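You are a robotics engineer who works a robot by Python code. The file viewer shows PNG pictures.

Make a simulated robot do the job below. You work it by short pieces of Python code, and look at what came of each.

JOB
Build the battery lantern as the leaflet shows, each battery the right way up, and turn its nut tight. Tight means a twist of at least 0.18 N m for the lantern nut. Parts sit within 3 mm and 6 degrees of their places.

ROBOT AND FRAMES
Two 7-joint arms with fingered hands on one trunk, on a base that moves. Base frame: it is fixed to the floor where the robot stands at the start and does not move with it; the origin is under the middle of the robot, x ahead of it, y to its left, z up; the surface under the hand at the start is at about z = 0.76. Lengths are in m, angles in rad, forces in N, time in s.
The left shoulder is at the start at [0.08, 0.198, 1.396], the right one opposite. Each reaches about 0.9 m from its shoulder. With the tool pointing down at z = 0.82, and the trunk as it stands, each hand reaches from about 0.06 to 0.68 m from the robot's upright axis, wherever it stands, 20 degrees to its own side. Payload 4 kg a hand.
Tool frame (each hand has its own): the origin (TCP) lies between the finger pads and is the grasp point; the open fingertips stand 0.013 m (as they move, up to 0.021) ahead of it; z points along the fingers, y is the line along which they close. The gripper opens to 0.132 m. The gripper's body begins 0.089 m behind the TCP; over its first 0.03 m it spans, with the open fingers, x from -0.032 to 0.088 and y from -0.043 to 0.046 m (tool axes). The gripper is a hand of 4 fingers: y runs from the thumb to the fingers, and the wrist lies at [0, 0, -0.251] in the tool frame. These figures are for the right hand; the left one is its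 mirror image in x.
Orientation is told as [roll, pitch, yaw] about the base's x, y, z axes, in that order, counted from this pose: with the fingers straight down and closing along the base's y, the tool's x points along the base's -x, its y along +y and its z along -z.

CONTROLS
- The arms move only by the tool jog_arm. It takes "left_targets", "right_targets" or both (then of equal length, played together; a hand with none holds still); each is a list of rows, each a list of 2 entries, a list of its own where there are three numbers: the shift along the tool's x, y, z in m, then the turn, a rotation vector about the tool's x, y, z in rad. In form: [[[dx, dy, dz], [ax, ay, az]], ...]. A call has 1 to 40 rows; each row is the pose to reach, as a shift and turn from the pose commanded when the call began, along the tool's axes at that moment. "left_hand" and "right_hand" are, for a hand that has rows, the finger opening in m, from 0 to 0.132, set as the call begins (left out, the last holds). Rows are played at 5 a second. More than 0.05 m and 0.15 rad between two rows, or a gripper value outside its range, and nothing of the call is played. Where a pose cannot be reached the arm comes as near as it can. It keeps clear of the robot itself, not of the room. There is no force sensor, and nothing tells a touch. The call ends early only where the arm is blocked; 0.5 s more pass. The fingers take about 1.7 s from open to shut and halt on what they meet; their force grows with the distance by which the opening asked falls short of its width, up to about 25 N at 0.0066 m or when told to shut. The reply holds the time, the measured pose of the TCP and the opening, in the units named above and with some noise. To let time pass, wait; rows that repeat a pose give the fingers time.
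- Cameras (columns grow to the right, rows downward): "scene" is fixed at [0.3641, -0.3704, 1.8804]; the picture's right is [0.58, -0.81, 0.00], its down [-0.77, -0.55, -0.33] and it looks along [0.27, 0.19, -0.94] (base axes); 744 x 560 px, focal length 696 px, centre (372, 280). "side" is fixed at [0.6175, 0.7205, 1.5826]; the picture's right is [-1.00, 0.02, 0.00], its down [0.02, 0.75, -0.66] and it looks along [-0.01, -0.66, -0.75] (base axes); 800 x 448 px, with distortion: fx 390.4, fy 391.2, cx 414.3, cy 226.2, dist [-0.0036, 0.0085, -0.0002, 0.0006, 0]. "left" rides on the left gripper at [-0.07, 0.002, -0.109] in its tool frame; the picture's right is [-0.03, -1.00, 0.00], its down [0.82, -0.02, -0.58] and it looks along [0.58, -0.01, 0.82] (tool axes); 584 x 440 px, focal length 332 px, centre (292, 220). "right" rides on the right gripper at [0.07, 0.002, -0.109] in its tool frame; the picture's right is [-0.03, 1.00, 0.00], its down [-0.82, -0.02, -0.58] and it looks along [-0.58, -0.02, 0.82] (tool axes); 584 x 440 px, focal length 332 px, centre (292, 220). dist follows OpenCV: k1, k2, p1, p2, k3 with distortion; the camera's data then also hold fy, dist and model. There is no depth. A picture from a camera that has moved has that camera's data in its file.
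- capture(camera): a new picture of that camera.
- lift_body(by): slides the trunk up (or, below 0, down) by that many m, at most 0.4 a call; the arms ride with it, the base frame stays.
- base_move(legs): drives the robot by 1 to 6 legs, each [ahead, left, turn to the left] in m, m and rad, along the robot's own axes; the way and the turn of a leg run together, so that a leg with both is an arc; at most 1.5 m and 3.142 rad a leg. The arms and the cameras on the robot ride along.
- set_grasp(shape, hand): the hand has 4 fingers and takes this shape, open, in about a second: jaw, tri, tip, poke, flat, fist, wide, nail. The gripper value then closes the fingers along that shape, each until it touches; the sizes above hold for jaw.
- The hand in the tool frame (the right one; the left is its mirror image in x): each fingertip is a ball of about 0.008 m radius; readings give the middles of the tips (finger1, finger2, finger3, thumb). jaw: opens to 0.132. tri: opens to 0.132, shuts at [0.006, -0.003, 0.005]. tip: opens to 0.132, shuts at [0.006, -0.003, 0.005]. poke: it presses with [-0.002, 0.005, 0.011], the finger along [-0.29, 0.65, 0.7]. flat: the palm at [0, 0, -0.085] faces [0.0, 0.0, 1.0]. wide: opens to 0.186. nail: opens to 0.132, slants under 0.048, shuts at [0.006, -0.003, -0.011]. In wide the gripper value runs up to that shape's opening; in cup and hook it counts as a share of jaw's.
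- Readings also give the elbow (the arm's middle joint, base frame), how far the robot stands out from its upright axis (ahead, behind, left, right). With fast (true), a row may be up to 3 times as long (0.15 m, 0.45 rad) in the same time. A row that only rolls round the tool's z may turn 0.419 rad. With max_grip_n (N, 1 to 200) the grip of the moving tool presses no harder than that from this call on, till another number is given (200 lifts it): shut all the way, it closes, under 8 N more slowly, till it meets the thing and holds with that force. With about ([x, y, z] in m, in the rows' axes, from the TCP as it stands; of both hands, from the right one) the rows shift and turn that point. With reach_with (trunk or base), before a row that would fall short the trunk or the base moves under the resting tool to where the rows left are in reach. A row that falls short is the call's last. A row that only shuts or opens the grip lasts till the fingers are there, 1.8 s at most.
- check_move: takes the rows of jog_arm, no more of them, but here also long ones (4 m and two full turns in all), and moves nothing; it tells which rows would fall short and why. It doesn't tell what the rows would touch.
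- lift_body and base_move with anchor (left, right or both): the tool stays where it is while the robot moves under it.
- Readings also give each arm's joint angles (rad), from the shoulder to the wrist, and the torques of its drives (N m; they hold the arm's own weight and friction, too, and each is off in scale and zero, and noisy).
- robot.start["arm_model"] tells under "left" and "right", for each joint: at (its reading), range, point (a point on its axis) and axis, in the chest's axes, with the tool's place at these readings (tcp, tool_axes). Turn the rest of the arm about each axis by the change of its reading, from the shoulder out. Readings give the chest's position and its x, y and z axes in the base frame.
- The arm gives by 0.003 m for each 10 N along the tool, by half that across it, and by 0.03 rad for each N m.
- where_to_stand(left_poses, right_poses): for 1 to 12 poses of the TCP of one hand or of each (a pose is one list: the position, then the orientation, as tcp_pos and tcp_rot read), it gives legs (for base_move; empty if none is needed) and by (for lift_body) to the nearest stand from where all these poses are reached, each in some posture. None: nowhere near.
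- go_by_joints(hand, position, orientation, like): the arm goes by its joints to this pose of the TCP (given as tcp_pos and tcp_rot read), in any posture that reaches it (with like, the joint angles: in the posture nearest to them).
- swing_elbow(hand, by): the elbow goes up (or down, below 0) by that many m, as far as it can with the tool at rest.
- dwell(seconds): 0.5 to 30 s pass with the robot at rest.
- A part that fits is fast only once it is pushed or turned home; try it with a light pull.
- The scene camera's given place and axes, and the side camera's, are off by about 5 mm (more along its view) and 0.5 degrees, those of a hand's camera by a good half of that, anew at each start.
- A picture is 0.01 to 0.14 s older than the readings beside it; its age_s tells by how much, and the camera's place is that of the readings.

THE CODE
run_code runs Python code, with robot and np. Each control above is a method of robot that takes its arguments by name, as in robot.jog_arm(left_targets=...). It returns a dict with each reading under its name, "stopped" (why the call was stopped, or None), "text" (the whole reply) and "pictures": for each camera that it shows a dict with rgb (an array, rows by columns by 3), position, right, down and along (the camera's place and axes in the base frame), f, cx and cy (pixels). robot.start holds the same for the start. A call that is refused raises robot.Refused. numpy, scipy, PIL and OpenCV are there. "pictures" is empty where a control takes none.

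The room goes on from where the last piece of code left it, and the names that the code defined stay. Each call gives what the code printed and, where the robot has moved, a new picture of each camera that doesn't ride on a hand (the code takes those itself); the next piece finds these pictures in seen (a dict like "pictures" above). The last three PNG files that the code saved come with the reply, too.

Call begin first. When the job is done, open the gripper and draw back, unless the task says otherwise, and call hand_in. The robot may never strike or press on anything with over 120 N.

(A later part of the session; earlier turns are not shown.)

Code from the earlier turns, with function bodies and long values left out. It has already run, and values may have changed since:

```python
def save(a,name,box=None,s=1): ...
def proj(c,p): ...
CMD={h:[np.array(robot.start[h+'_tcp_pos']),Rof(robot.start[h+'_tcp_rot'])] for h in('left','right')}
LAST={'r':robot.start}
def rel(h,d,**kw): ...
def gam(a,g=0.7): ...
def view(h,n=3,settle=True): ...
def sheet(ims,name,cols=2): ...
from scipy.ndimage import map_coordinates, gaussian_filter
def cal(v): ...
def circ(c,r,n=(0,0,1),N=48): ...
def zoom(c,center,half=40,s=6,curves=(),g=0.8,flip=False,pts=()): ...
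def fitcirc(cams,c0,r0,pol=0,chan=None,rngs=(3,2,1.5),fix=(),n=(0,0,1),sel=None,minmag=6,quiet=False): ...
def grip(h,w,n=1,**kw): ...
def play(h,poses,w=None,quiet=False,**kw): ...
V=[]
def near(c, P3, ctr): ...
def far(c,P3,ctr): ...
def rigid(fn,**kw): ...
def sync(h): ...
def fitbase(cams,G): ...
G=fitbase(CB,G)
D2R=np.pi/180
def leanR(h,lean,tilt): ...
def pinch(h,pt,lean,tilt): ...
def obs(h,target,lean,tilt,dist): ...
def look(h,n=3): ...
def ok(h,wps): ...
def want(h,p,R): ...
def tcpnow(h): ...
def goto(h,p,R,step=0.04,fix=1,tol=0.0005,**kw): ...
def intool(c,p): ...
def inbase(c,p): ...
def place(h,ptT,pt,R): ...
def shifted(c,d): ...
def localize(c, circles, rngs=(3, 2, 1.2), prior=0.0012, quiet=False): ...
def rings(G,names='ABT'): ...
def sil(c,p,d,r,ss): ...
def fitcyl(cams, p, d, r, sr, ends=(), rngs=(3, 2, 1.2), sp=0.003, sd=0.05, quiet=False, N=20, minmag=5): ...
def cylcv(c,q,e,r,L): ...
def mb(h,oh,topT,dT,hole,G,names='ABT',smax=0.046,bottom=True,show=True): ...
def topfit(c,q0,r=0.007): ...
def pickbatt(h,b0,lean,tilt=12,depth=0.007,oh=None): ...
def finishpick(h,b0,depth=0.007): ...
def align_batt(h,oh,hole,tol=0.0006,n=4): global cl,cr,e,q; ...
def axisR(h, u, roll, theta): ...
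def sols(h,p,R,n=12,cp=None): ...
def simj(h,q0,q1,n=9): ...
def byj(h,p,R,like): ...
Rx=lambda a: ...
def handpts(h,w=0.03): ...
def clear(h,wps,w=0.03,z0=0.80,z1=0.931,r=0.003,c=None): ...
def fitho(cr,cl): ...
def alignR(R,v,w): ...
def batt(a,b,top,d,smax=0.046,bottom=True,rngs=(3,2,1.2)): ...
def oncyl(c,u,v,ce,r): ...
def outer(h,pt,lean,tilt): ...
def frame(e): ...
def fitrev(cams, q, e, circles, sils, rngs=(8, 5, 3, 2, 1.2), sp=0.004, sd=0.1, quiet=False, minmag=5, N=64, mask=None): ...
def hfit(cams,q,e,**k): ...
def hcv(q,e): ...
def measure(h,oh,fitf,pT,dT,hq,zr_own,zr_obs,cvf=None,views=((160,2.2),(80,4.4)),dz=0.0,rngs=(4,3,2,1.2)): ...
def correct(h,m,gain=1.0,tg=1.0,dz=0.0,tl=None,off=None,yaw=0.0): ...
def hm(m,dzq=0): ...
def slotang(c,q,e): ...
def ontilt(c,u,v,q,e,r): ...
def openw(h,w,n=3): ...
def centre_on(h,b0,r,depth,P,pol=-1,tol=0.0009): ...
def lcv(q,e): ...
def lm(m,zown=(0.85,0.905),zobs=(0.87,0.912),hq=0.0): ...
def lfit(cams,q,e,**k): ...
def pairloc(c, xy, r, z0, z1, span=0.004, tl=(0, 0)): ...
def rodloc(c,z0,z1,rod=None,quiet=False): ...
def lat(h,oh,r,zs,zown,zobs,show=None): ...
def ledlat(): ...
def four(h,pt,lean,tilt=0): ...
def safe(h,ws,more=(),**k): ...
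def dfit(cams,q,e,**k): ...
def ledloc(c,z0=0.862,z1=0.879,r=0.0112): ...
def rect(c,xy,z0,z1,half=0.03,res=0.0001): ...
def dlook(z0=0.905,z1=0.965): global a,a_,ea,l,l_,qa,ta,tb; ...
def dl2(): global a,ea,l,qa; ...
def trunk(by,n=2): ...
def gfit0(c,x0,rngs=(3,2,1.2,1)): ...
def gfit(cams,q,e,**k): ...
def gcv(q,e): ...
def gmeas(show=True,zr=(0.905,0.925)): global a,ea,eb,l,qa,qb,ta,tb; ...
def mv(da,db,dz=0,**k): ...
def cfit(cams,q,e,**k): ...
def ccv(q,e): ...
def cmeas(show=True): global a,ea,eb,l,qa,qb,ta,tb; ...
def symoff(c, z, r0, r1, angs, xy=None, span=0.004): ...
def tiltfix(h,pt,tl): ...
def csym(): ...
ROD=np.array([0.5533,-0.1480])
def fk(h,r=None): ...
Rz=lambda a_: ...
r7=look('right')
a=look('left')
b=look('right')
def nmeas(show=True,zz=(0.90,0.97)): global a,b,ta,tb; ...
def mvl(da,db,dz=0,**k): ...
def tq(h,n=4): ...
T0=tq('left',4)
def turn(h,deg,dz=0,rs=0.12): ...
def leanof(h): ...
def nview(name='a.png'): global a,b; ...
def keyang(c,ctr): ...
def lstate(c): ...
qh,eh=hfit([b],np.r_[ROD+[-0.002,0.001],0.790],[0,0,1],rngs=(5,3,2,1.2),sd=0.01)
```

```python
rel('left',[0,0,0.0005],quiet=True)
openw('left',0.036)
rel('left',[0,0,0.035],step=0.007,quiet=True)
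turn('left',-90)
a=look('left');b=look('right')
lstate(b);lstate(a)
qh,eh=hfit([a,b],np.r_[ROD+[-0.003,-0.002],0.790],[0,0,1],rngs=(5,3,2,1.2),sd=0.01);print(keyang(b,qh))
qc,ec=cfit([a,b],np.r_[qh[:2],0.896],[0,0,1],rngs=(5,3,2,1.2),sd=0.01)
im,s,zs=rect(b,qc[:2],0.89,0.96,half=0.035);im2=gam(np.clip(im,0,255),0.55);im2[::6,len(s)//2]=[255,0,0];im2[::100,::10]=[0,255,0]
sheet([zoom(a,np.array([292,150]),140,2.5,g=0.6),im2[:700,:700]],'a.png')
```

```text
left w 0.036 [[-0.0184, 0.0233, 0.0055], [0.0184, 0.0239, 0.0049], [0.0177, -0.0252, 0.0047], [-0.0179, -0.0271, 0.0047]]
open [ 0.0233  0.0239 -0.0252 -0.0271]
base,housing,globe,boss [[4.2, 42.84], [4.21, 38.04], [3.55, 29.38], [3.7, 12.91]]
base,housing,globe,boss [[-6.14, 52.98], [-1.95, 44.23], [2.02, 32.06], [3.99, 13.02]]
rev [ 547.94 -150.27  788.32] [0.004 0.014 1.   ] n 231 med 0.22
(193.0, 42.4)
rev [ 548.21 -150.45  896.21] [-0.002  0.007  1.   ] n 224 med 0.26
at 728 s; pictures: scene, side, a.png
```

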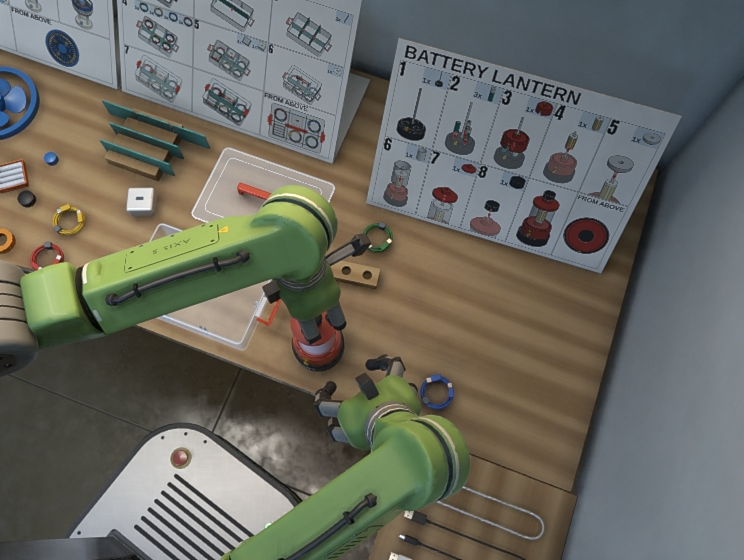

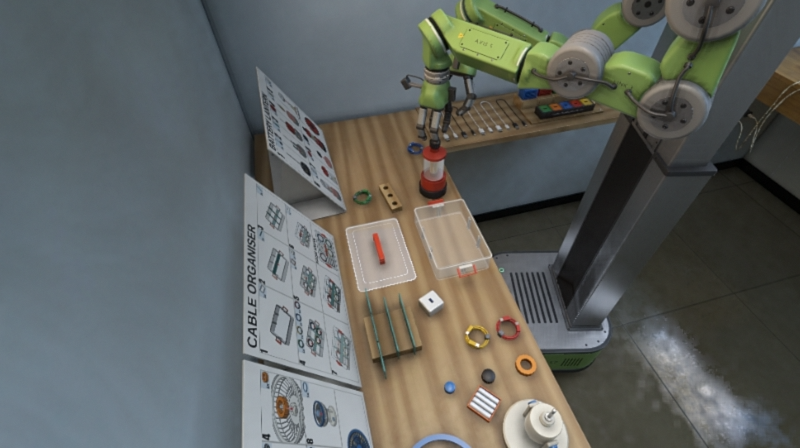

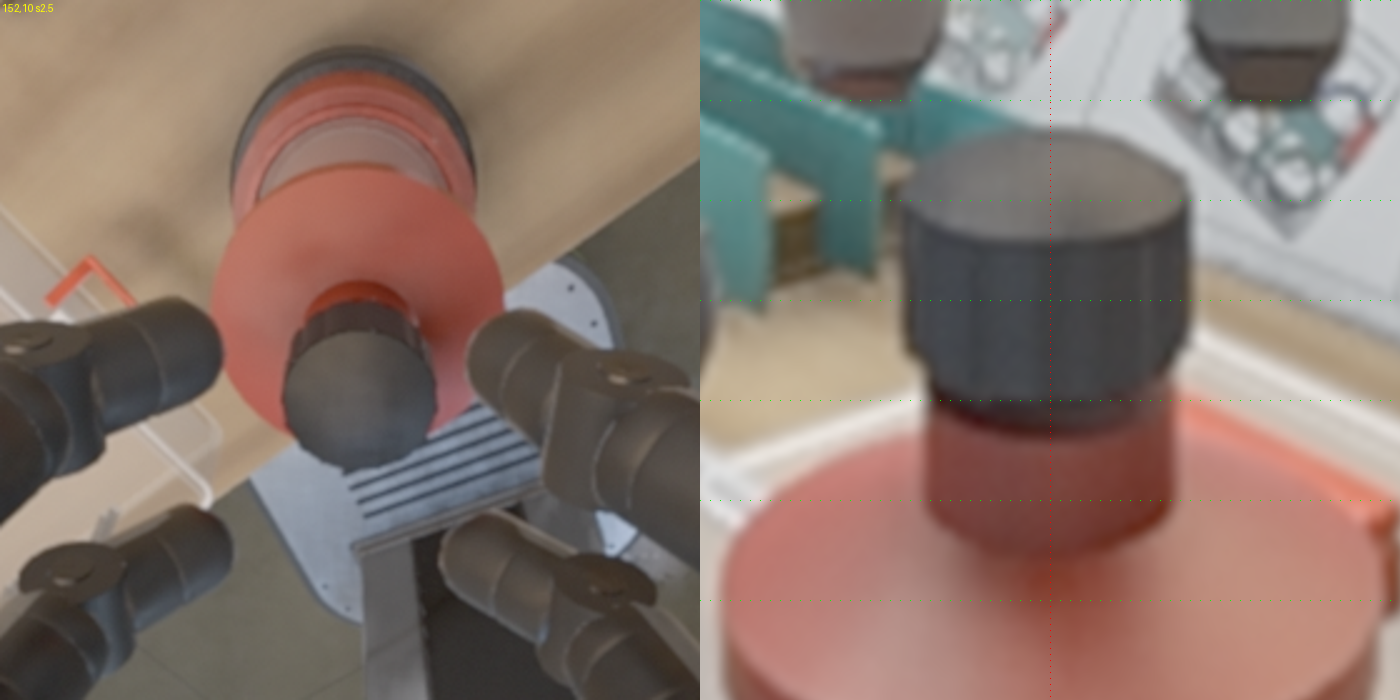

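```python
ROD=np.array([0.5481,-0.1504]);G['c']=np.r_[ROD,G['c'][2:]] if len(G['c'])>2 else ROD.copy()
bN0=b;aN0=a
for ln in (250,258,265):
  for tl in (45,50):
    hp_=pinch('right',np.r_[ROD,0.806],ln,tl);u=np.array([np.cos(ln*D2R),np.sin(ln*D2R),0])
    ws=[(hp_[0]+u*0.12+[0,0,0.09],hp_[1]),(hp_[0]+u*0.075+[0,0,0.01],hp_[1]),hp_]
    P_=handpts('right',0.108);Pq=hp_[0]+P_[:,:3]@hp_[1].T
    print(ln,tl,ok('right',ws),'cap',clear('right',ws,w=0.108,z0=0.896,z1=0.905,r=0.033),'globe',clear('right',ws,w=0.108,z0=0.82,z1=0.9,r=0.029),'base',clear('right',ws,w=0.108,z0=0.76,z1=0.79,r=0.042),'low',(Pq[:,2]-P_[:,3]).min().round(4))
```

```text
250 45 True cap [91, 84, 24] globe [96, 60, 23] base [133, 53, 17] low 0.7725
250 50 True cap [91, 84, 31] globe [96, 60, 28] base [130, 53, 16] low 0.7704
258 45 True cap [91, 84, 24] globe [96, 60, 23] base [133, 53, 17] low 0.7725
258 50 True cap [91, 84, 31] globe [96, 60, 28] base [130, 53, 16] low 0.7704
265 45 True cap [90, 84, 24] globe [95, 60, 23] base [133, 53, 17] low 0.7725
265 50 True cap [90, 84, 31] globe [95, 60, 28] base [130, 53, 16] low 0.7704
at 728 s; pictures: scene, side
```

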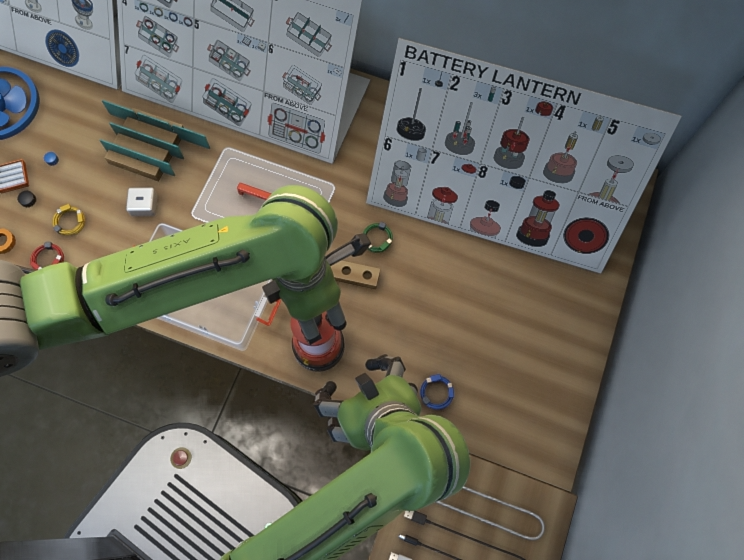

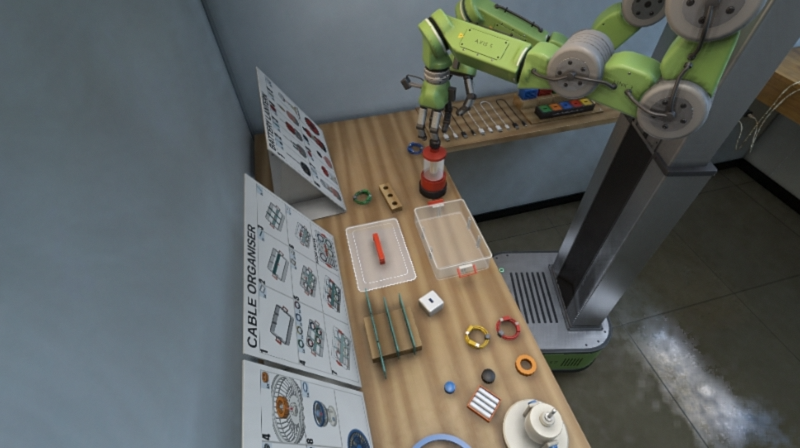

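```python
ln=258;u=np.array([np.cos(ln*D2R),np.sin(ln*D2R),0])
hp_=pinch('right',np.r_[ROD,0.806]-u*0.005,ln,45)
openw('right',0.108)
ws=[(hp_[0]+u*0.125+[0,0,0.09],hp_[1]),(hp_[0]+u*0.075+[0,0,0.008],hp_[1])]
safe('right',ws,more=[hp_],step=0.012,rstep=0.04)
print(LAST['r']['right_joint angles'],LAST['r']['right_joint torques'])
b=look('right');lstate(b)
save(gam(b['rgb'],0.7)[::-1,::-1],'a.png',s=1.6)
```

```text
right w 0.1083 [[0.0184, 0.0627, 0.0052], [-0.0185, 0.0612, 0.0055], [-0.0182, -0.0614, 0.0056], [0.0179, -0.0625, 0.0061]]
open [ 0.0627  0.0612 -0.0614 -0.0625]
right t 733.7 pos [ 0.5331 -0.2357  0.8042] rot [-0.002 -0.786  1.369] w 0.1083 err mm [ 2.9 -0.9 -0.6] rerr [ 0.    -0.002  0.006] stop None
[0.398, -0.22, 0.538, 1.054, 1.377, -1.895, -2.812] [1.09, 4.64, 7.63, 9.06, 0.84, 0.43, 0.0]
base,housing,globe,boss [[1.71, 42.41], [1.5, 37.45], [1.18, 29.26], [-7.22, 13.11]]
at 734 s; pictures: scene, side, a.png
```

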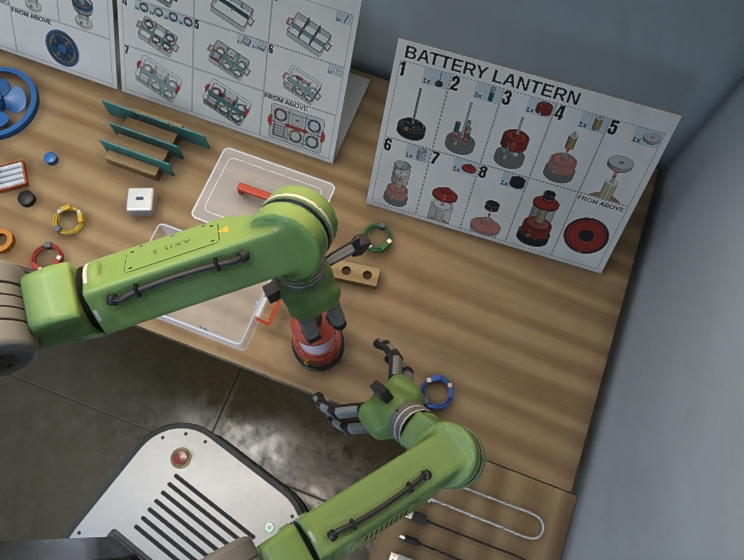

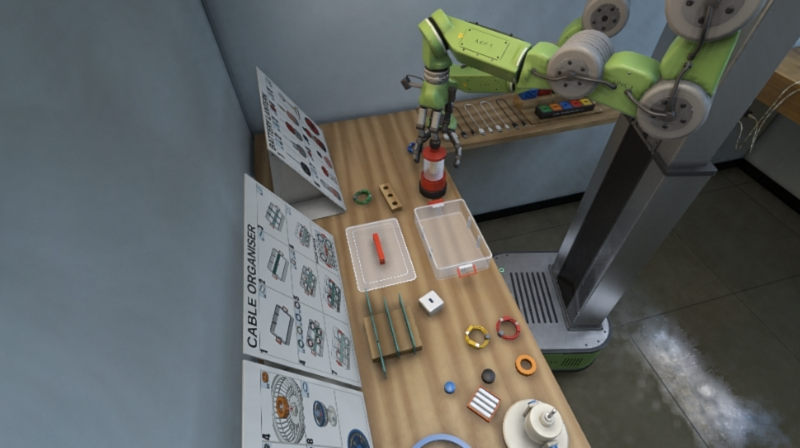

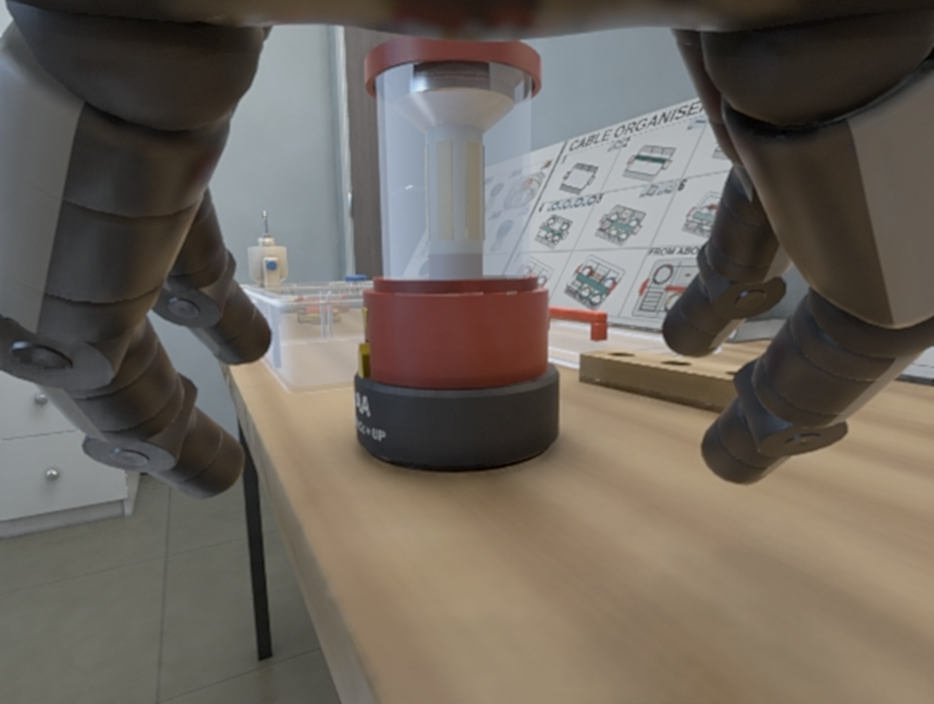

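```python
def lanoff(c):
    o1=pairloc(c,ROD,0.037,0.800,0.815,span=0.007);p=np.r_[ROD,0.806]+o1[2]*o1[0]
    return intool(c,p),o1[1]
g,rr=lanoff(b);print(g,rr)
side=CMD['right'][1][:,1]*g[1]
safe('right',[(hp_[0]+u*0.03+side+[0,0,0.002],hp_[1]),(hp_[0]+side+[0,0,0.0005],hp_[1])],step=0.008)
for i in range(3):
    b=look('right');g,rr=lanoff(b);print(g,rr,LAST['r']['right_joint angles'][6])
    if abs(g[1])<0.0007 or i==2: break
    rel('right',CMD['right'][1][:,1]*g[1]*0.7,quiet=True)
a=look('left')
sheet([gam(b['rgb'],0.7)[::-1,::-1],gam(a['rgb'],0.7)],'a.png')
```

```text
[-0.0623  0.0034  0.0605] 0.03744559667168565
right t 736.6 pos [ 0.546  -0.1623  0.7963] rot [-0.002 -0.786  1.369] w 0.1083 err mm [ 3.6 -1.6 -1. ] rerr [ 0.    -0.002  0.006] stop None
[-0.0158  0.0003  0.0015] 0.03822272427958216 -2.773
at 738 s; pictures: scene, side, a.png
```

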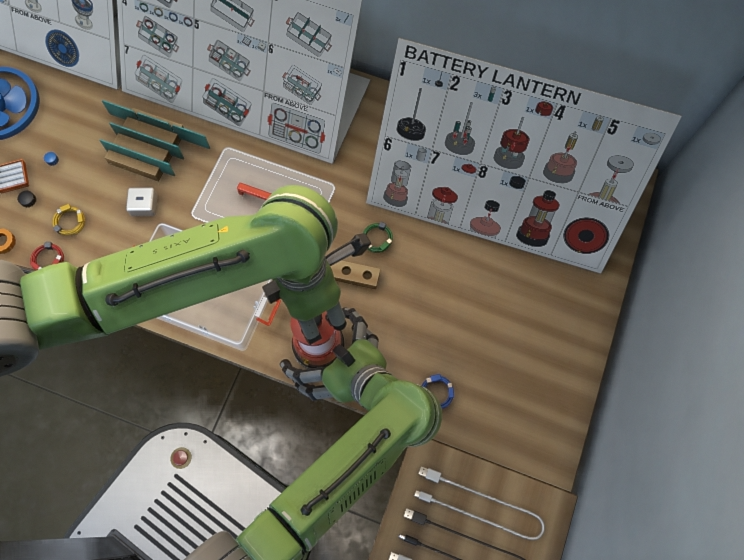

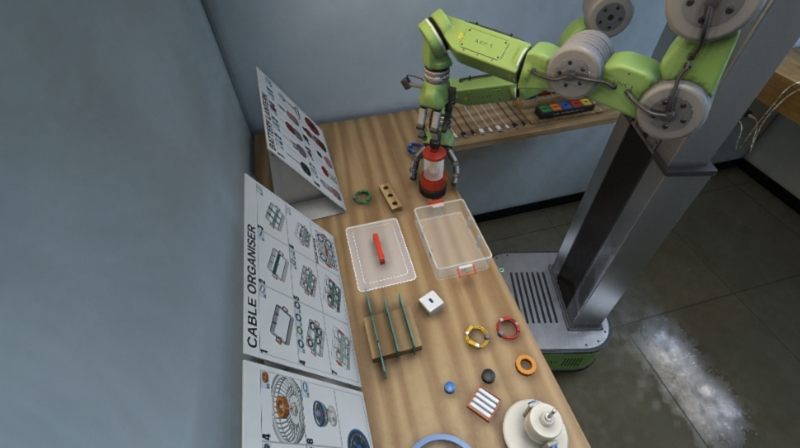

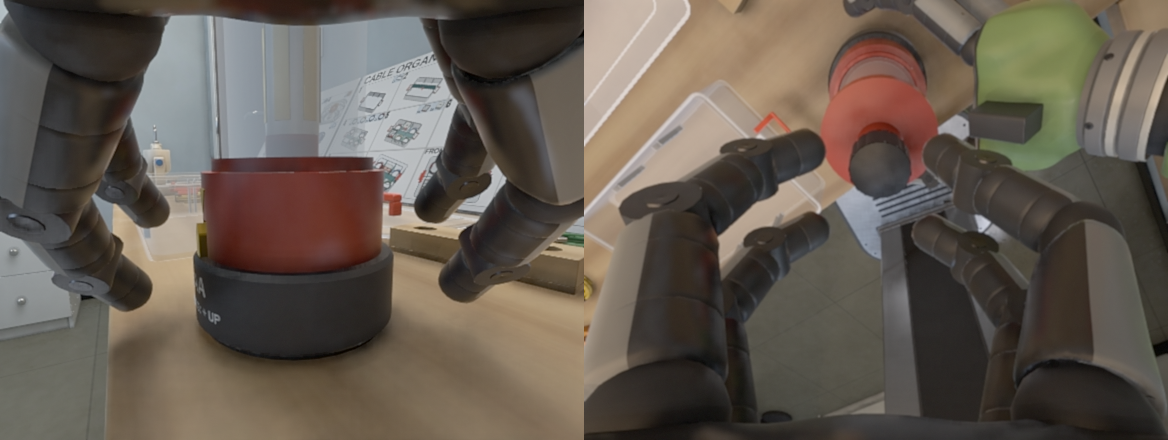

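```python
from scipy.spatial import cKDTree
def gap(pr,Rr,wr,wl=0.036,zt=0.933):
    A=handpts('right',wr);PA=pr+A[:,:3]@Rr.T;B=handpts('left',wl);m=1
    for ln_ in range(0,360,10):
        p_,R_=four('left',np.r_[ROD,zt-0.005],ln_);PB=p_+B[:,:3]@R_.T
        D=np.linalg.norm(PA[:,None]-PB[None],axis=2)-A[:,3][:,None]-B[:,3][None];m=min(m,D.min())
    return round(m*1000),round((PA[:,2]-A[:,3]).min(),4)
print('now',gap(*CMD['right'],0.07))
corr=CMD['right'][0]-hp_[0];print(corr)
for ln_,tl in((258,55),(252,55),(252,58)):
    u_=np.array([np.cos(ln_*D2R),np.sin(ln_*D2R),0]);h2=pinch('right',np.r_[ROD,0.8135]-u_*0.005,ln_,tl)
    print(ln_,tl,gap(*h2,0.07),ok('right',[(h2[0]+corr,h2[1])]))
```

```text
now (3, np.float64(0.773))
[-0.0033  0.0007  0.0005]
258 55 (21, np.float64(0.776)) True
252 55 (21, np.float64(0.776)) True
252 58 (28, np.float64(0.7723)) True
at 738 s; pictures: scene, side
```

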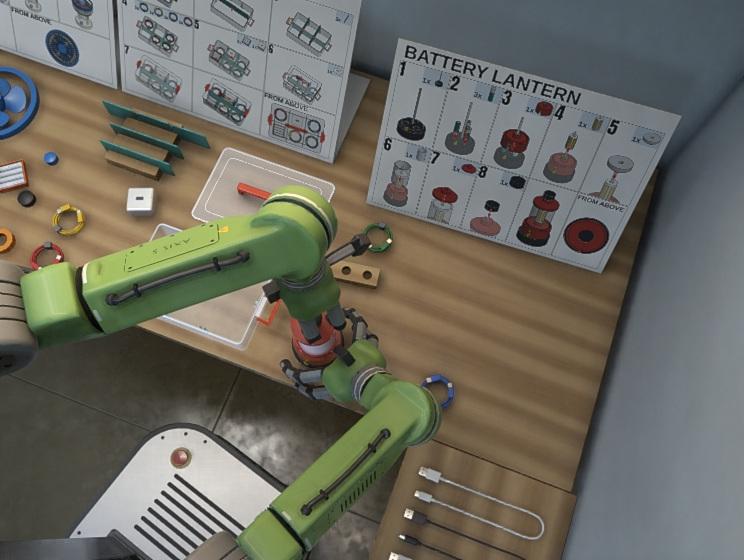

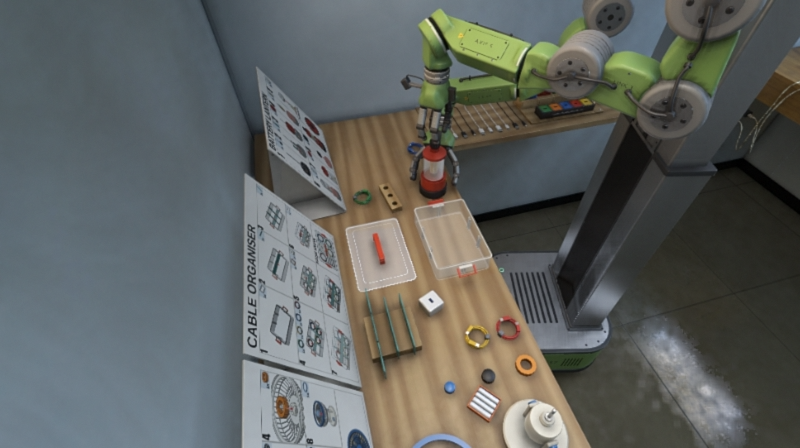

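```python
ln=255;u=np.array([np.cos(ln*D2R),np.sin(ln*D2R),0]);h2=pinch('right',np.r_[ROD,0.8135]-u*0.004,ln,55)
safe('right',[(h2[0]+corr+[0,0,0.0005],h2[1])],step=0.003,rstep=0.02)
for i in range(3):
    b=look('right');g,rr=lanoff(b);print(g,rr,LAST['r']['right_joint angles'][6])
    if abs(g[1])<0.0006 or i==2: break
    rel('right',CMD['right'][1][:,1]*g[1]*0.7,quiet=True)
TR0=tq('right',4);print(TR0.round(2))
grip('right',0.084,2,max_grip_n=10)
b0=look('right')
grip('right',0.055,4)
for i in range(2):
    r=robot.dwell(seconds=0.5);print(r['right_width'],np.array(r['right_fingertips']).round(4).tolist())
print(tq('right',4).round(2))
b=look('right');a=look('left');print(lanoff(b))
sheet([gam(b0['rgb'],0.7)[::-1,::-1],gam(b['rgb'],0.7)[::-1,::-1],gam(a['rgb'],0.7)],'a.png')
```

```text
right t 740.1 pos [ 0.5452 -0.1614  0.8037] rot [-0.002 -0.961  1.307] w 0.1083 err mm [ 3.1 -1.6  1.1] rerr [ 0.001 -0.001 -0.004] stop None
[-0.008   0.0007  0.0072] 0.03804392730514975 -2.885
[-0.0095 -0.0004  0.007 ] 0.0382723208084598 -2.887
[ 1.4   4.65  6.79  8.48  1.12  0.31 -0.07]
right w 0.0826 [[0.0181, 0.0501, 0.0054], [-0.0177, 0.049, 0.0047], [-0.0181, -0.0494, 0.0051], [0.0181, -0.0497, 0.0054]]
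right w 0.0704 [[0.0188, 0.0437, 0.0046], [-0.018, 0.042, 0.005], [-0.0176, -0.042, 0.0051], [0.0192, -0.044, 0.0048]]
0.0704 [[0.0188, 0.0437, 0.0046], [-0.018, 0.042, 0.005], [-0.0176, -0.042, 0.0051], [0.0192, -0.044, 0.0048]]
0.0704 [[0.0188, 0.0437, 0.0046], [-0.018, 0.042, 0.005], [-0.0176, -0.042, 0.0051], [0.0192, -0.044, 0.0048]]
[ 1.35  5.21  7.16  8.81  1.42  0.61 -0.11]
(array([-0.0096, -0.0006,  0.0071]), np.float64(0.03866735659354249))
at 751 s; pictures: scene, side, a.png
```

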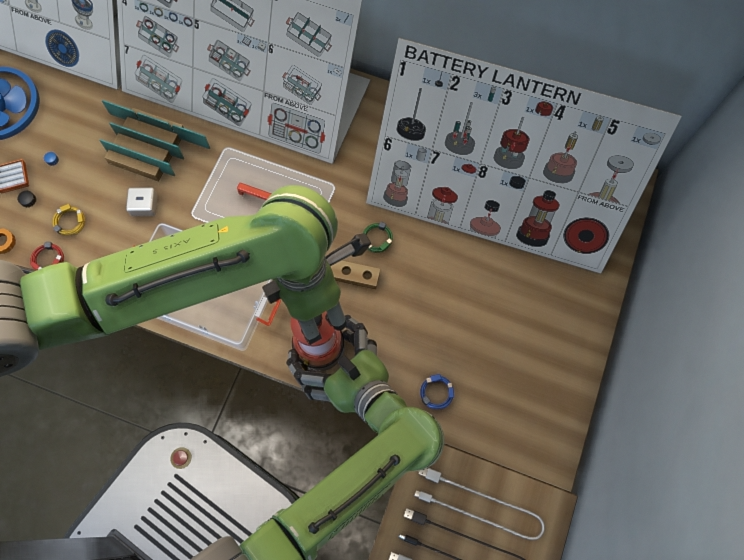

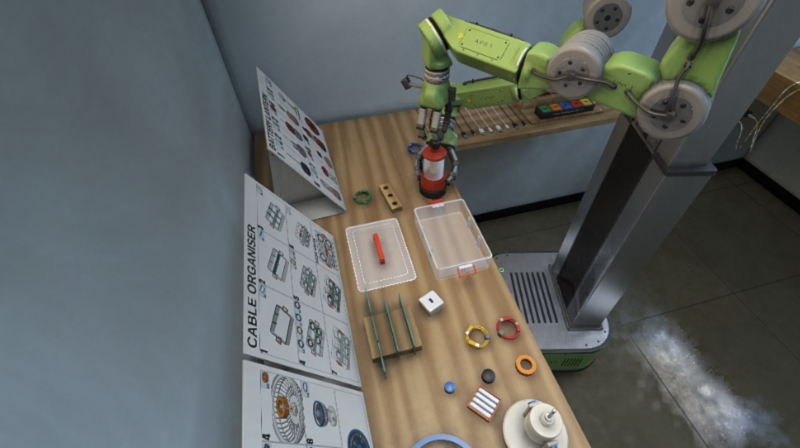

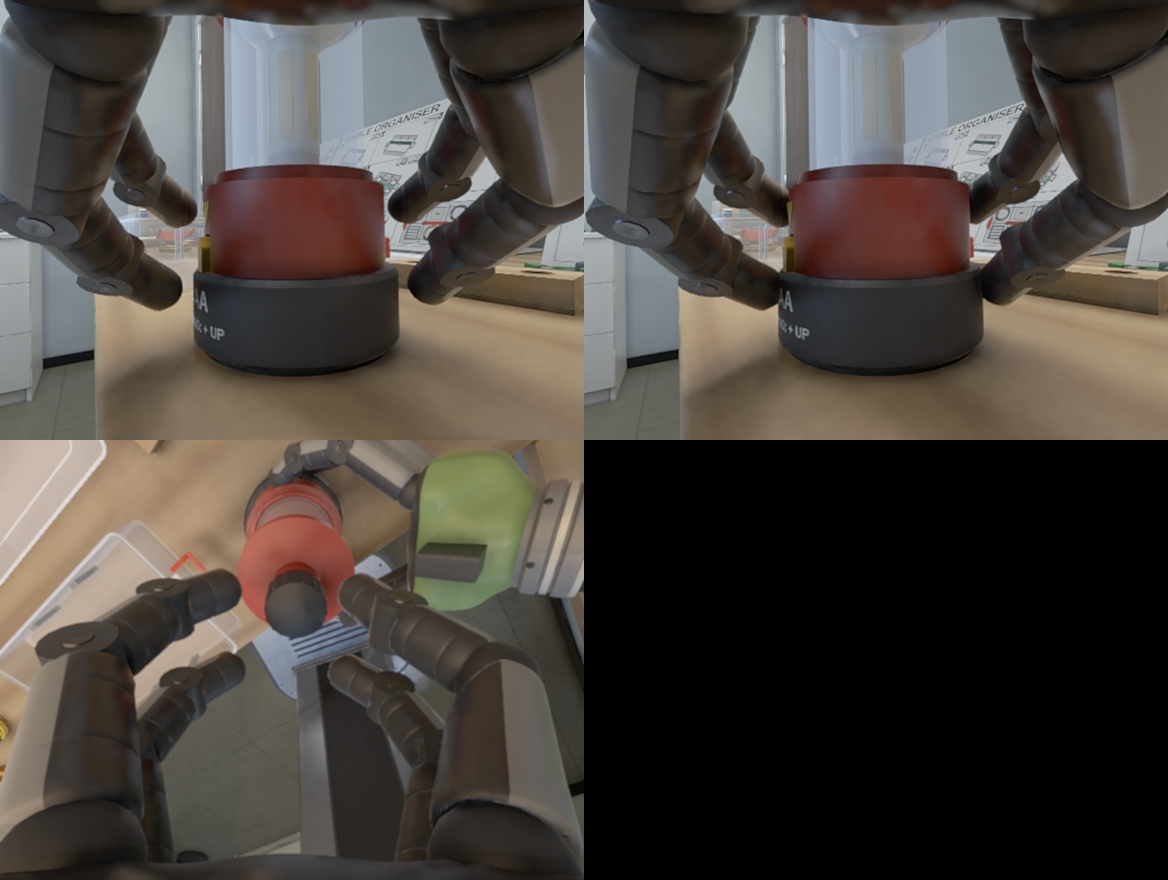

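```python
for nm,z,r_,sel in (('nut top',0.941,0.0143,near),('nut bot',0.925,0.0143,near),('boss top',0.9215,0.013,near),('boss root',0.911,0.013,near),('brim',0.904,0.0326,near)):
    x=fitcirc([bN0],np.r_[qc[:2],z],r_,0,fix=(0,1,3),sel=sel,rngs=(2,1.2),minmag=3,quiet=True);print(nm,x[2].round(4))
def nloc(c,zt=0.941,xy=None):
    xy=ROD if xy is None else xy
    cp=fitcirc([c],np.r_[xy,0.904],0.0326,0,fix=(2,3),rngs=(6,3,2,1.2),quiet=True,sel=lambda c,P3,ce:((P3-ce)[:,:2]@((c['position']-ce)[:2]/np.linalg.norm((c['position']-ce)[:2])))>-0.008)
    nt=fitcirc([c],np.r_[cp[:2],zt],0.0143,0,fix=(2,3),rngs=(4,2,1.2),quiet=True,minmag=4)
    return cp,nt
p,R=CMD['left'];safe('left',[(np.array([ROD[0]-0.0015,ROD[1],0.962]),R)],step=0.004,quiet=True)
WB=[];ims=[]
for k in range(5):
    if k: turn('left',67.5)
    a=look('left');cp,nt=nloc(a);WB.append((leanof('left'),CMD['left'][0].copy(),a,cp,nt))
    d1=a['tcp'][1]@intool(a,cp[:3]);d2=a['tcp'][1]@intool(a,nt[:3])
    print('lean %.0f'%leanof('left'),'tcp',a['tcp'][0],'cap',cp[:2],'nut',nt[:2],'nut in tool',intool(a,nt[:3]),'base-axes',(d2[:2]*1000).round(1),LAST['r']['left_joint angles'])
    ims.append(zoom(a,nt[:3]-[0,0,0.02],90,2.6,[circ(cp[:3],.0326),circ(nt[:3],.0143)],g=0.6))
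sheet(ims,'a.png',3)
```

```text
nut top 0.9414
nut bot 0.9263
boss top 0.922
boss root 0.9109
brim 0.9034
lean 335 tcp [ 0.5475 -0.1504  0.9624] cap [ 0.5484 -0.1508] nut [ 0.5478 -0.1499] nut in tool [-0.      0.0005  0.0214] base-axes [0.2 0.5] [-0.63, -0.14, 1.569, 0.187, 0.648, -1.976, 2.414]
lean 268 tcp [ 0.5474 -0.1498  0.9623] cap [ 0.5478 -0.1524] nut [ 0.5473 -0.1538] nut in tool [-0.0039  0.      0.0213] base-axes [-0.1 -4. ] [-0.63, -0.152, 1.475, 0.351, 0.691, -2.056, 1.279]
lean 200 tcp [ 0.5468 -0.15    0.9617] cap [ 0.5454 -0.1514] nut [ 0.5471 -0.1499] nut in tool [0.0004 0.0001 0.0207] base-axes [0.3 0.1] [-0.63, -0.138, 1.361, 0.51, 0.749, -2.152, 0.157]
lean 133 tcp [ 0.5466 -0.1504  0.9618] cap [ 0.5465 -0.1497] nut [ 0.5469 -0.1493] nut in tool [-0.0006 -0.0008  0.0208] base-axes [0.3 1.1] [-0.634, -0.113, 1.225, 0.682, 0.803, -2.246, -0.96]
lean 65 tcp [ 0.5476 -0.1501  0.9616] cap [ 0.5483 -0.1497] nut [ 0.5482 -0.1495] nut in tool [-0.0007 -0.0004  0.0206] base-axes [0.6 0.6] [-0.63, -0.059, 1.072, 0.84, 0.878, -2.354, -2.065]
at 765 s; pictures: scene, side, a.png
```

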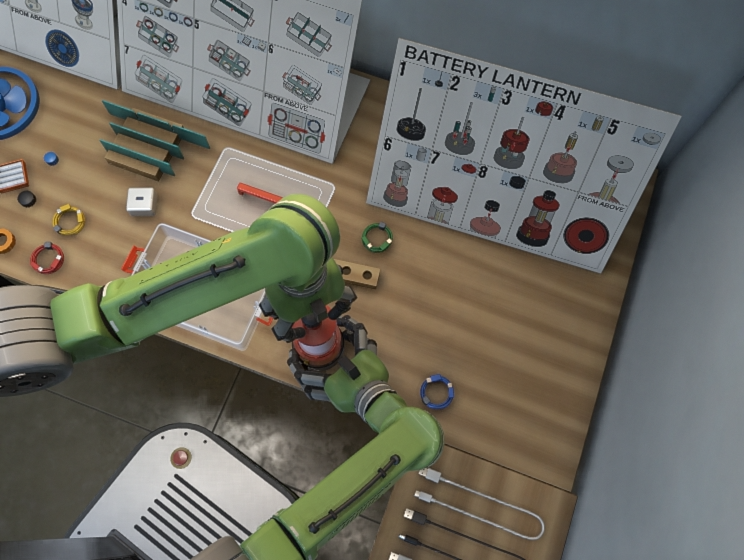

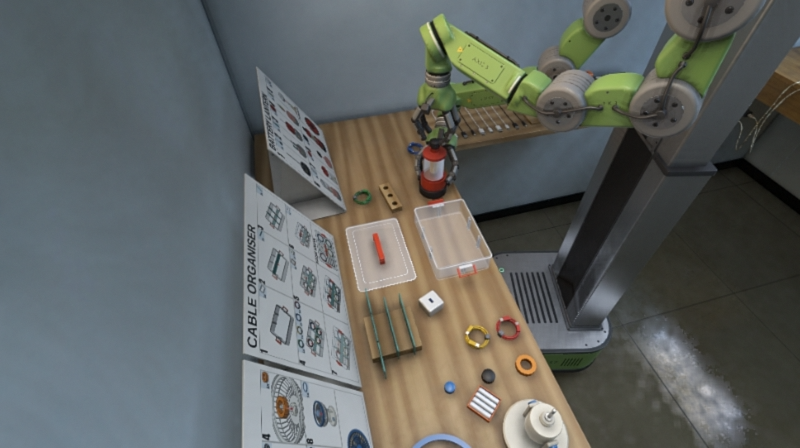

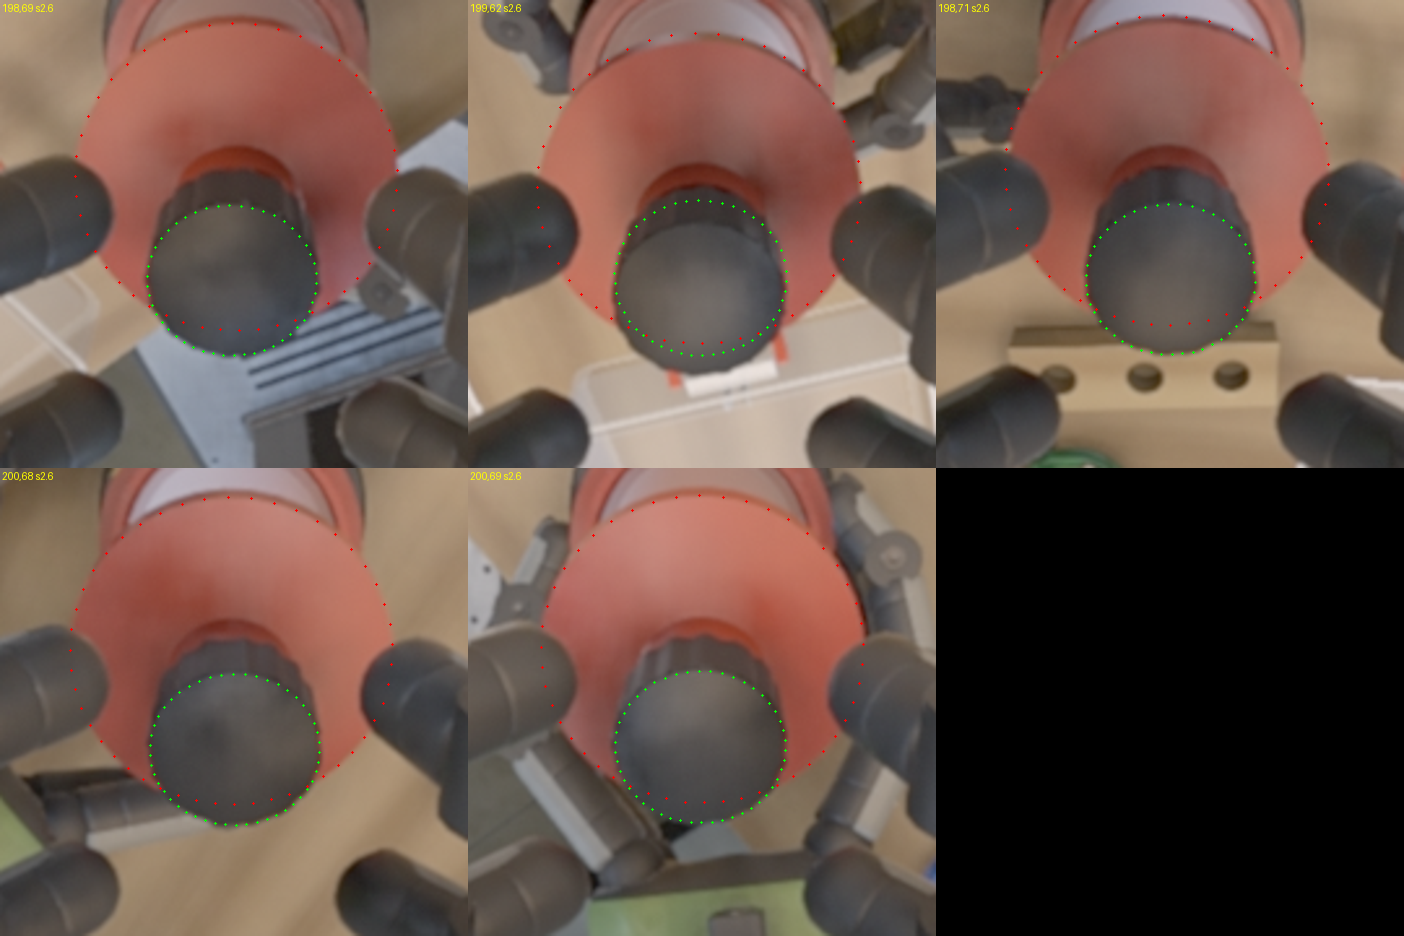

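```python
turn('left',-135);turn('left',-135)
rel('left',[0.0003,0.0005,-0.0225],step=0.004,quiet=True,w=0.03)
def nfit(c,zt):
    # nut top circle, started from the hand's axis
    g0=inbase(c,[0,0,c['tcp'][0][2]-zt]);return fitcirc([c],g0,0.0143,0,fix=(2,3),rngs=(3,2,1.2),quiet=True,minmag=4)
def centre_nut(zt,dzt=0.0012,tol=0.0006):
    global a
    for i in range(3):
        a=look('left');nt=nfit(a,zt);g=intool(a,nt[:3]);dv=a['tcp'][1]@(g-[0,0,-dzt]);print('nut in tool',g)
        if np.linalg.norm(dv[:2])<tol and abs(dv[2])<0.0008 or i==2: break
        rel('left',dv*0.7,quiet=True,step=0.002)
centre_nut(0.9414)
a0=a;TL0=tq('left',4);print(TL0.round(2))
grip('left',0.016,2,max_grip_n=8);grip('left',0.0,3)
print(tq('left',2).round(2))
ims=[zoom(a0,np.array([292,180]),90,2.6,g=0.6),zoom(look('left'),np.array([292,180]),90,2.6,g=0.6)]
for k in range(3):
    r=turn('left',45,-0.00015);print('lean %.0f'%leanof('left'),r['left_joint torques'],r['right_joint torques'],np.array(r['left_fingertips'])[:,:2].round(4).tolist())
    ims.append(zoom(look('left'),np.array([292,180]),90,2.6,g=0.6))
sheet(ims,'a.png',3)
```

```text
nut in tool [-0.0019  0.0002 -0.0028]
nut in tool [-0.0005 -0.001  -0.001 ]
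nut in tool [ 0.0002  0.0002 -0.0008]
[-0.29  9.24 11.14  5.46  0.02  0.02 -0.05]
left w 0.014 [[-0.0185, 0.0158, 0.0047], [0.0181, 0.0151, 0.0059], [0.0184, -0.0145, 0.0049], [-0.0189, -0.015, 0.0047]]
left w 0.0028 [[-0.018, 0.0077, 0.005], [0.0173, 0.0102, 0.0047], [0.0186, -0.0101, 0.0049], [-0.0189, -0.0069, 0.0042]]
[-0.4   9.94 11.96  6.01  0.06  0.16 -0.07]
lean 290 [-0.14, 10.25, 11.93, 5.96, 0.06, 0.12, -0.06] [0.71, 4.76, 6.95, 8.19, 1.32, 0.32, -0.2] [[-0.018, 0.0077], [0.018, 0.0093], [0.0186, -0.0101], [-0.0189, -0.0069]]
lean 245 [-0.25, 9.85, 11.69, 5.83, 0.15, 0.24, -0.1] [1.36, 4.46, 7.37, 8.84, 1.43, 0.32, -0.22] [[-0.018, 0.0077], [0.018, 0.0093], [0.0186, -0.0101], [-0.0189, -0.0069]]
lean 200 [0.04, 10.23, 11.72, 5.78, -0.11, -0.01, -0.07] [1.12, 4.51, 6.85, 7.87, 1.14, -0.05, -0.12] [[-0.0173, 0.0068], [0.018, 0.0093], [0.0186, -0.0101], [-0.0189, -0.0069]]
at 791 s; pictures: scene, side, a.png
```

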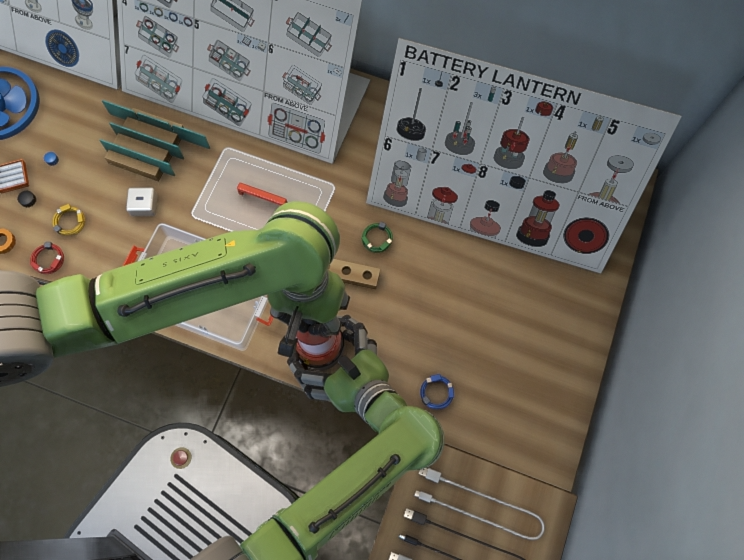

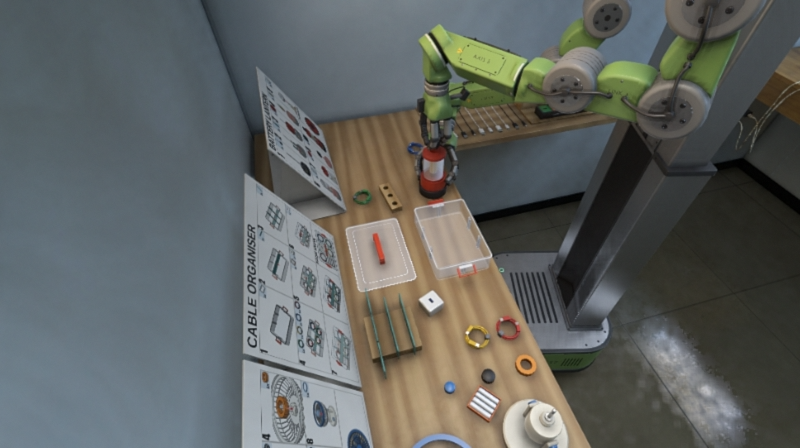

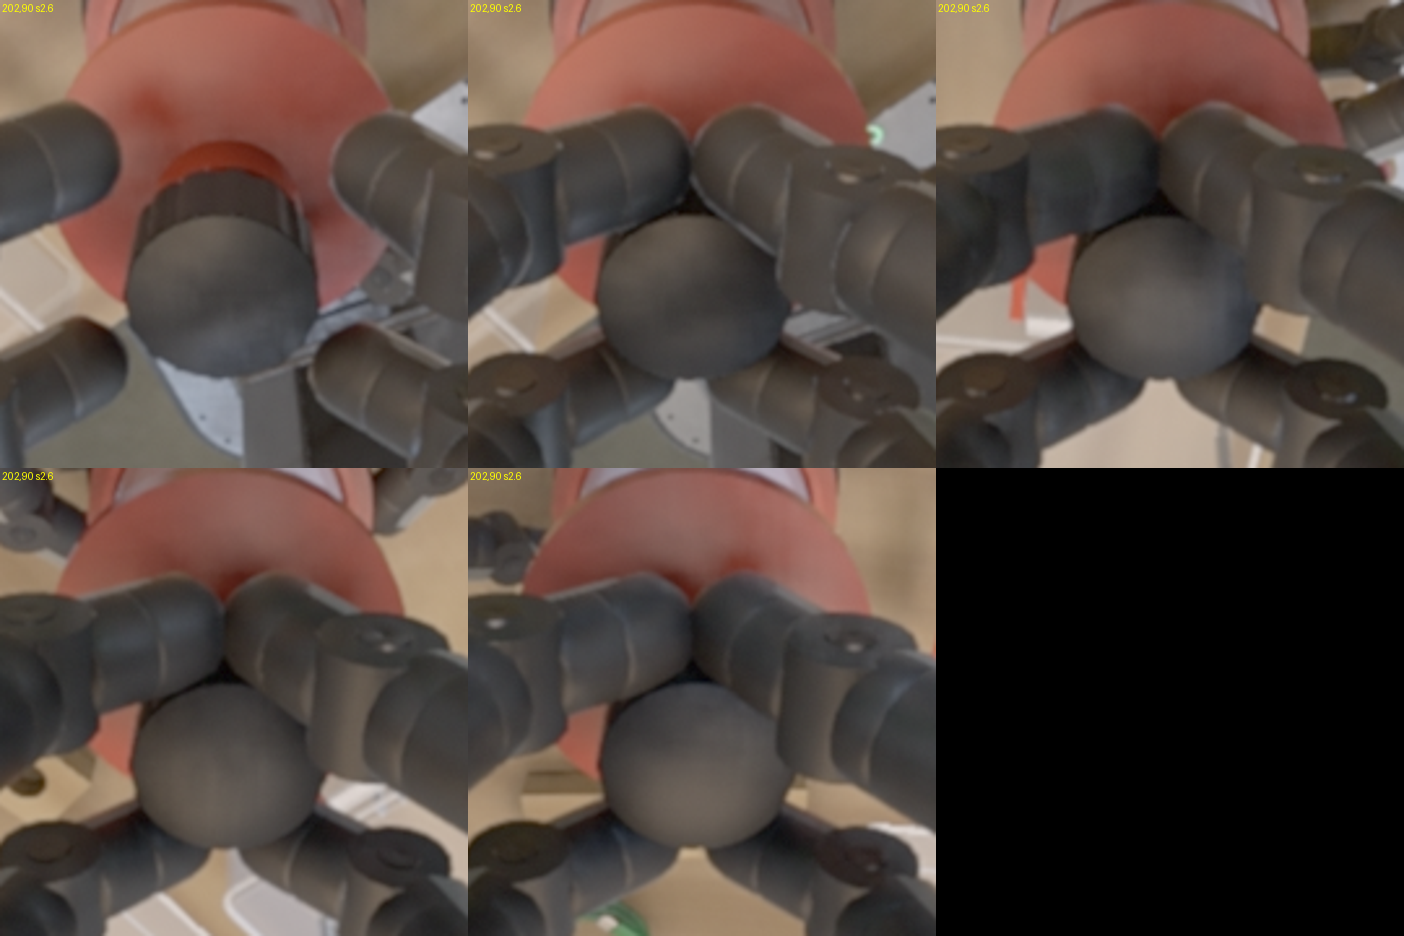

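```python
def ngap(c):
    # distance (mm, as height) between the boss root's and the nut's top near edges, from a line profile
    v=np.r_[c['position'][:2]-ROD,0];v/=np.linalg.norm(v);t=np.array([-v[1],v[0],0])
    nt=nfit(c,ZT[0]);xy=nt[:2];zs=np.arange(0.903,0.948,0.0001);pr=0
    for th in np.deg2rad(np.arange(-25,26,2.5)):
        Pq=np.r_[xy,0]+0.0135*(np.cos(th)*v+np.sin(th)*t)+zs[:,None]*np.array([0,0,1.]);uv=proj(c,Pq)
        pr=pr+np.stack([map_coordinates(c['rgb'][...,i].astype(float),[uv[:,1]-.5,uv[:,0]-.5],order=3,mode='nearest') for i in range(3)],-1)/21
    def edge(sig,lo,hi,sg):
        g=np.gradient(sig)*sg;m=(zs>lo)&(zs<hi);w=np.clip(g[m]-0.5*g[m].max(),0,None);return (w*zs[m]).sum()/w.sum()
    zb=edge(pr[:,0]-pr[:,2],0.914,0.930,-1);zr=edge(pr[:,1]+pr[:,2],0.905,zb-0.004,-1);zt=edge(pr.sum(1),zb+0.008,0.947,1)
    print('root %.4f nut bottom %.4f top %.4f | bottom-root %.2f top-root %.2f'%(zr,zb,zt,(zb-zr)*1000,(zt-zr)*1000));return zb-zr,zt-zr
ZT=[0.9414];ngap(a0)
for k in range(3):
    r=turn('left',45,-0.0002);print('lean %.0f'%leanof('left'),r['left_joint torques'],r['right_joint torques'],np.array(r['left_fingertips'])[:,:2].round(4).tolist())
openw('left',0.03)
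a1=look('left');ngap(a1)
turn('left',-135);turn('left',-135)
a2=look('left');ngap(a2)
sheet([zoom(c_,np.array([292,180]),70,3.3,g=0.6) for c_ in (a0,a1,a2)],'a.png',3)
```

```text
root 0.9123 nut bottom 0.9236 top 0.9397 | bottom-root 11.30 top-root 27.40
lean 155 [0.26, 9.71, 11.97, 6.12, -0.09, 0.15, -0.02] [1.26, 4.19, 7.27, 8.32, 1.02, 0.0, -0.18] [[-0.0173, 0.0068], [0.018, 0.0093], [0.0186, -0.0101], [-0.0194, -0.0053]]
lean 110 [0.11, 10.26, 11.91, 5.88, -0.03, 0.04, -0.07] [1.01, 4.43, 6.15, 7.77, 1.0, -0.11, -0.2] [[-0.0182, 0.0078], [0.018, 0.0093], [0.0186, -0.0101], [-0.0194, -0.0053]]
lean 65 [-0.3, 10.72, 12.56, 6.62, -0.02, 0.11, -0.04] [1.52, 3.92, 6.62, 8.05, 1.08, -0.08, -0.19] [[-0.0182, 0.0078], [0.018, 0.0093], [0.0186, -0.0101], [-0.0194, -0.0053]]
left w 0.0311 [[-0.0179, 0.0229, 0.0045], [0.0179, 0.0229, 0.0045], [0.0176, -0.0223, 0.0047], [-0.0191, -0.0232, 0.0052]]
open [ 0.0229  0.0229 -0.0223 -0.0232]
root 0.9151 nut bottom 0.9243 top 0.9398 | bottom-root 9.13 top-root 24.65
root 0.9131 nut bottom 0.9240 top 0.9397 | bottom-root 10.98 top-root 26.61
at 809 s; pictures: scene, side, a.png
```

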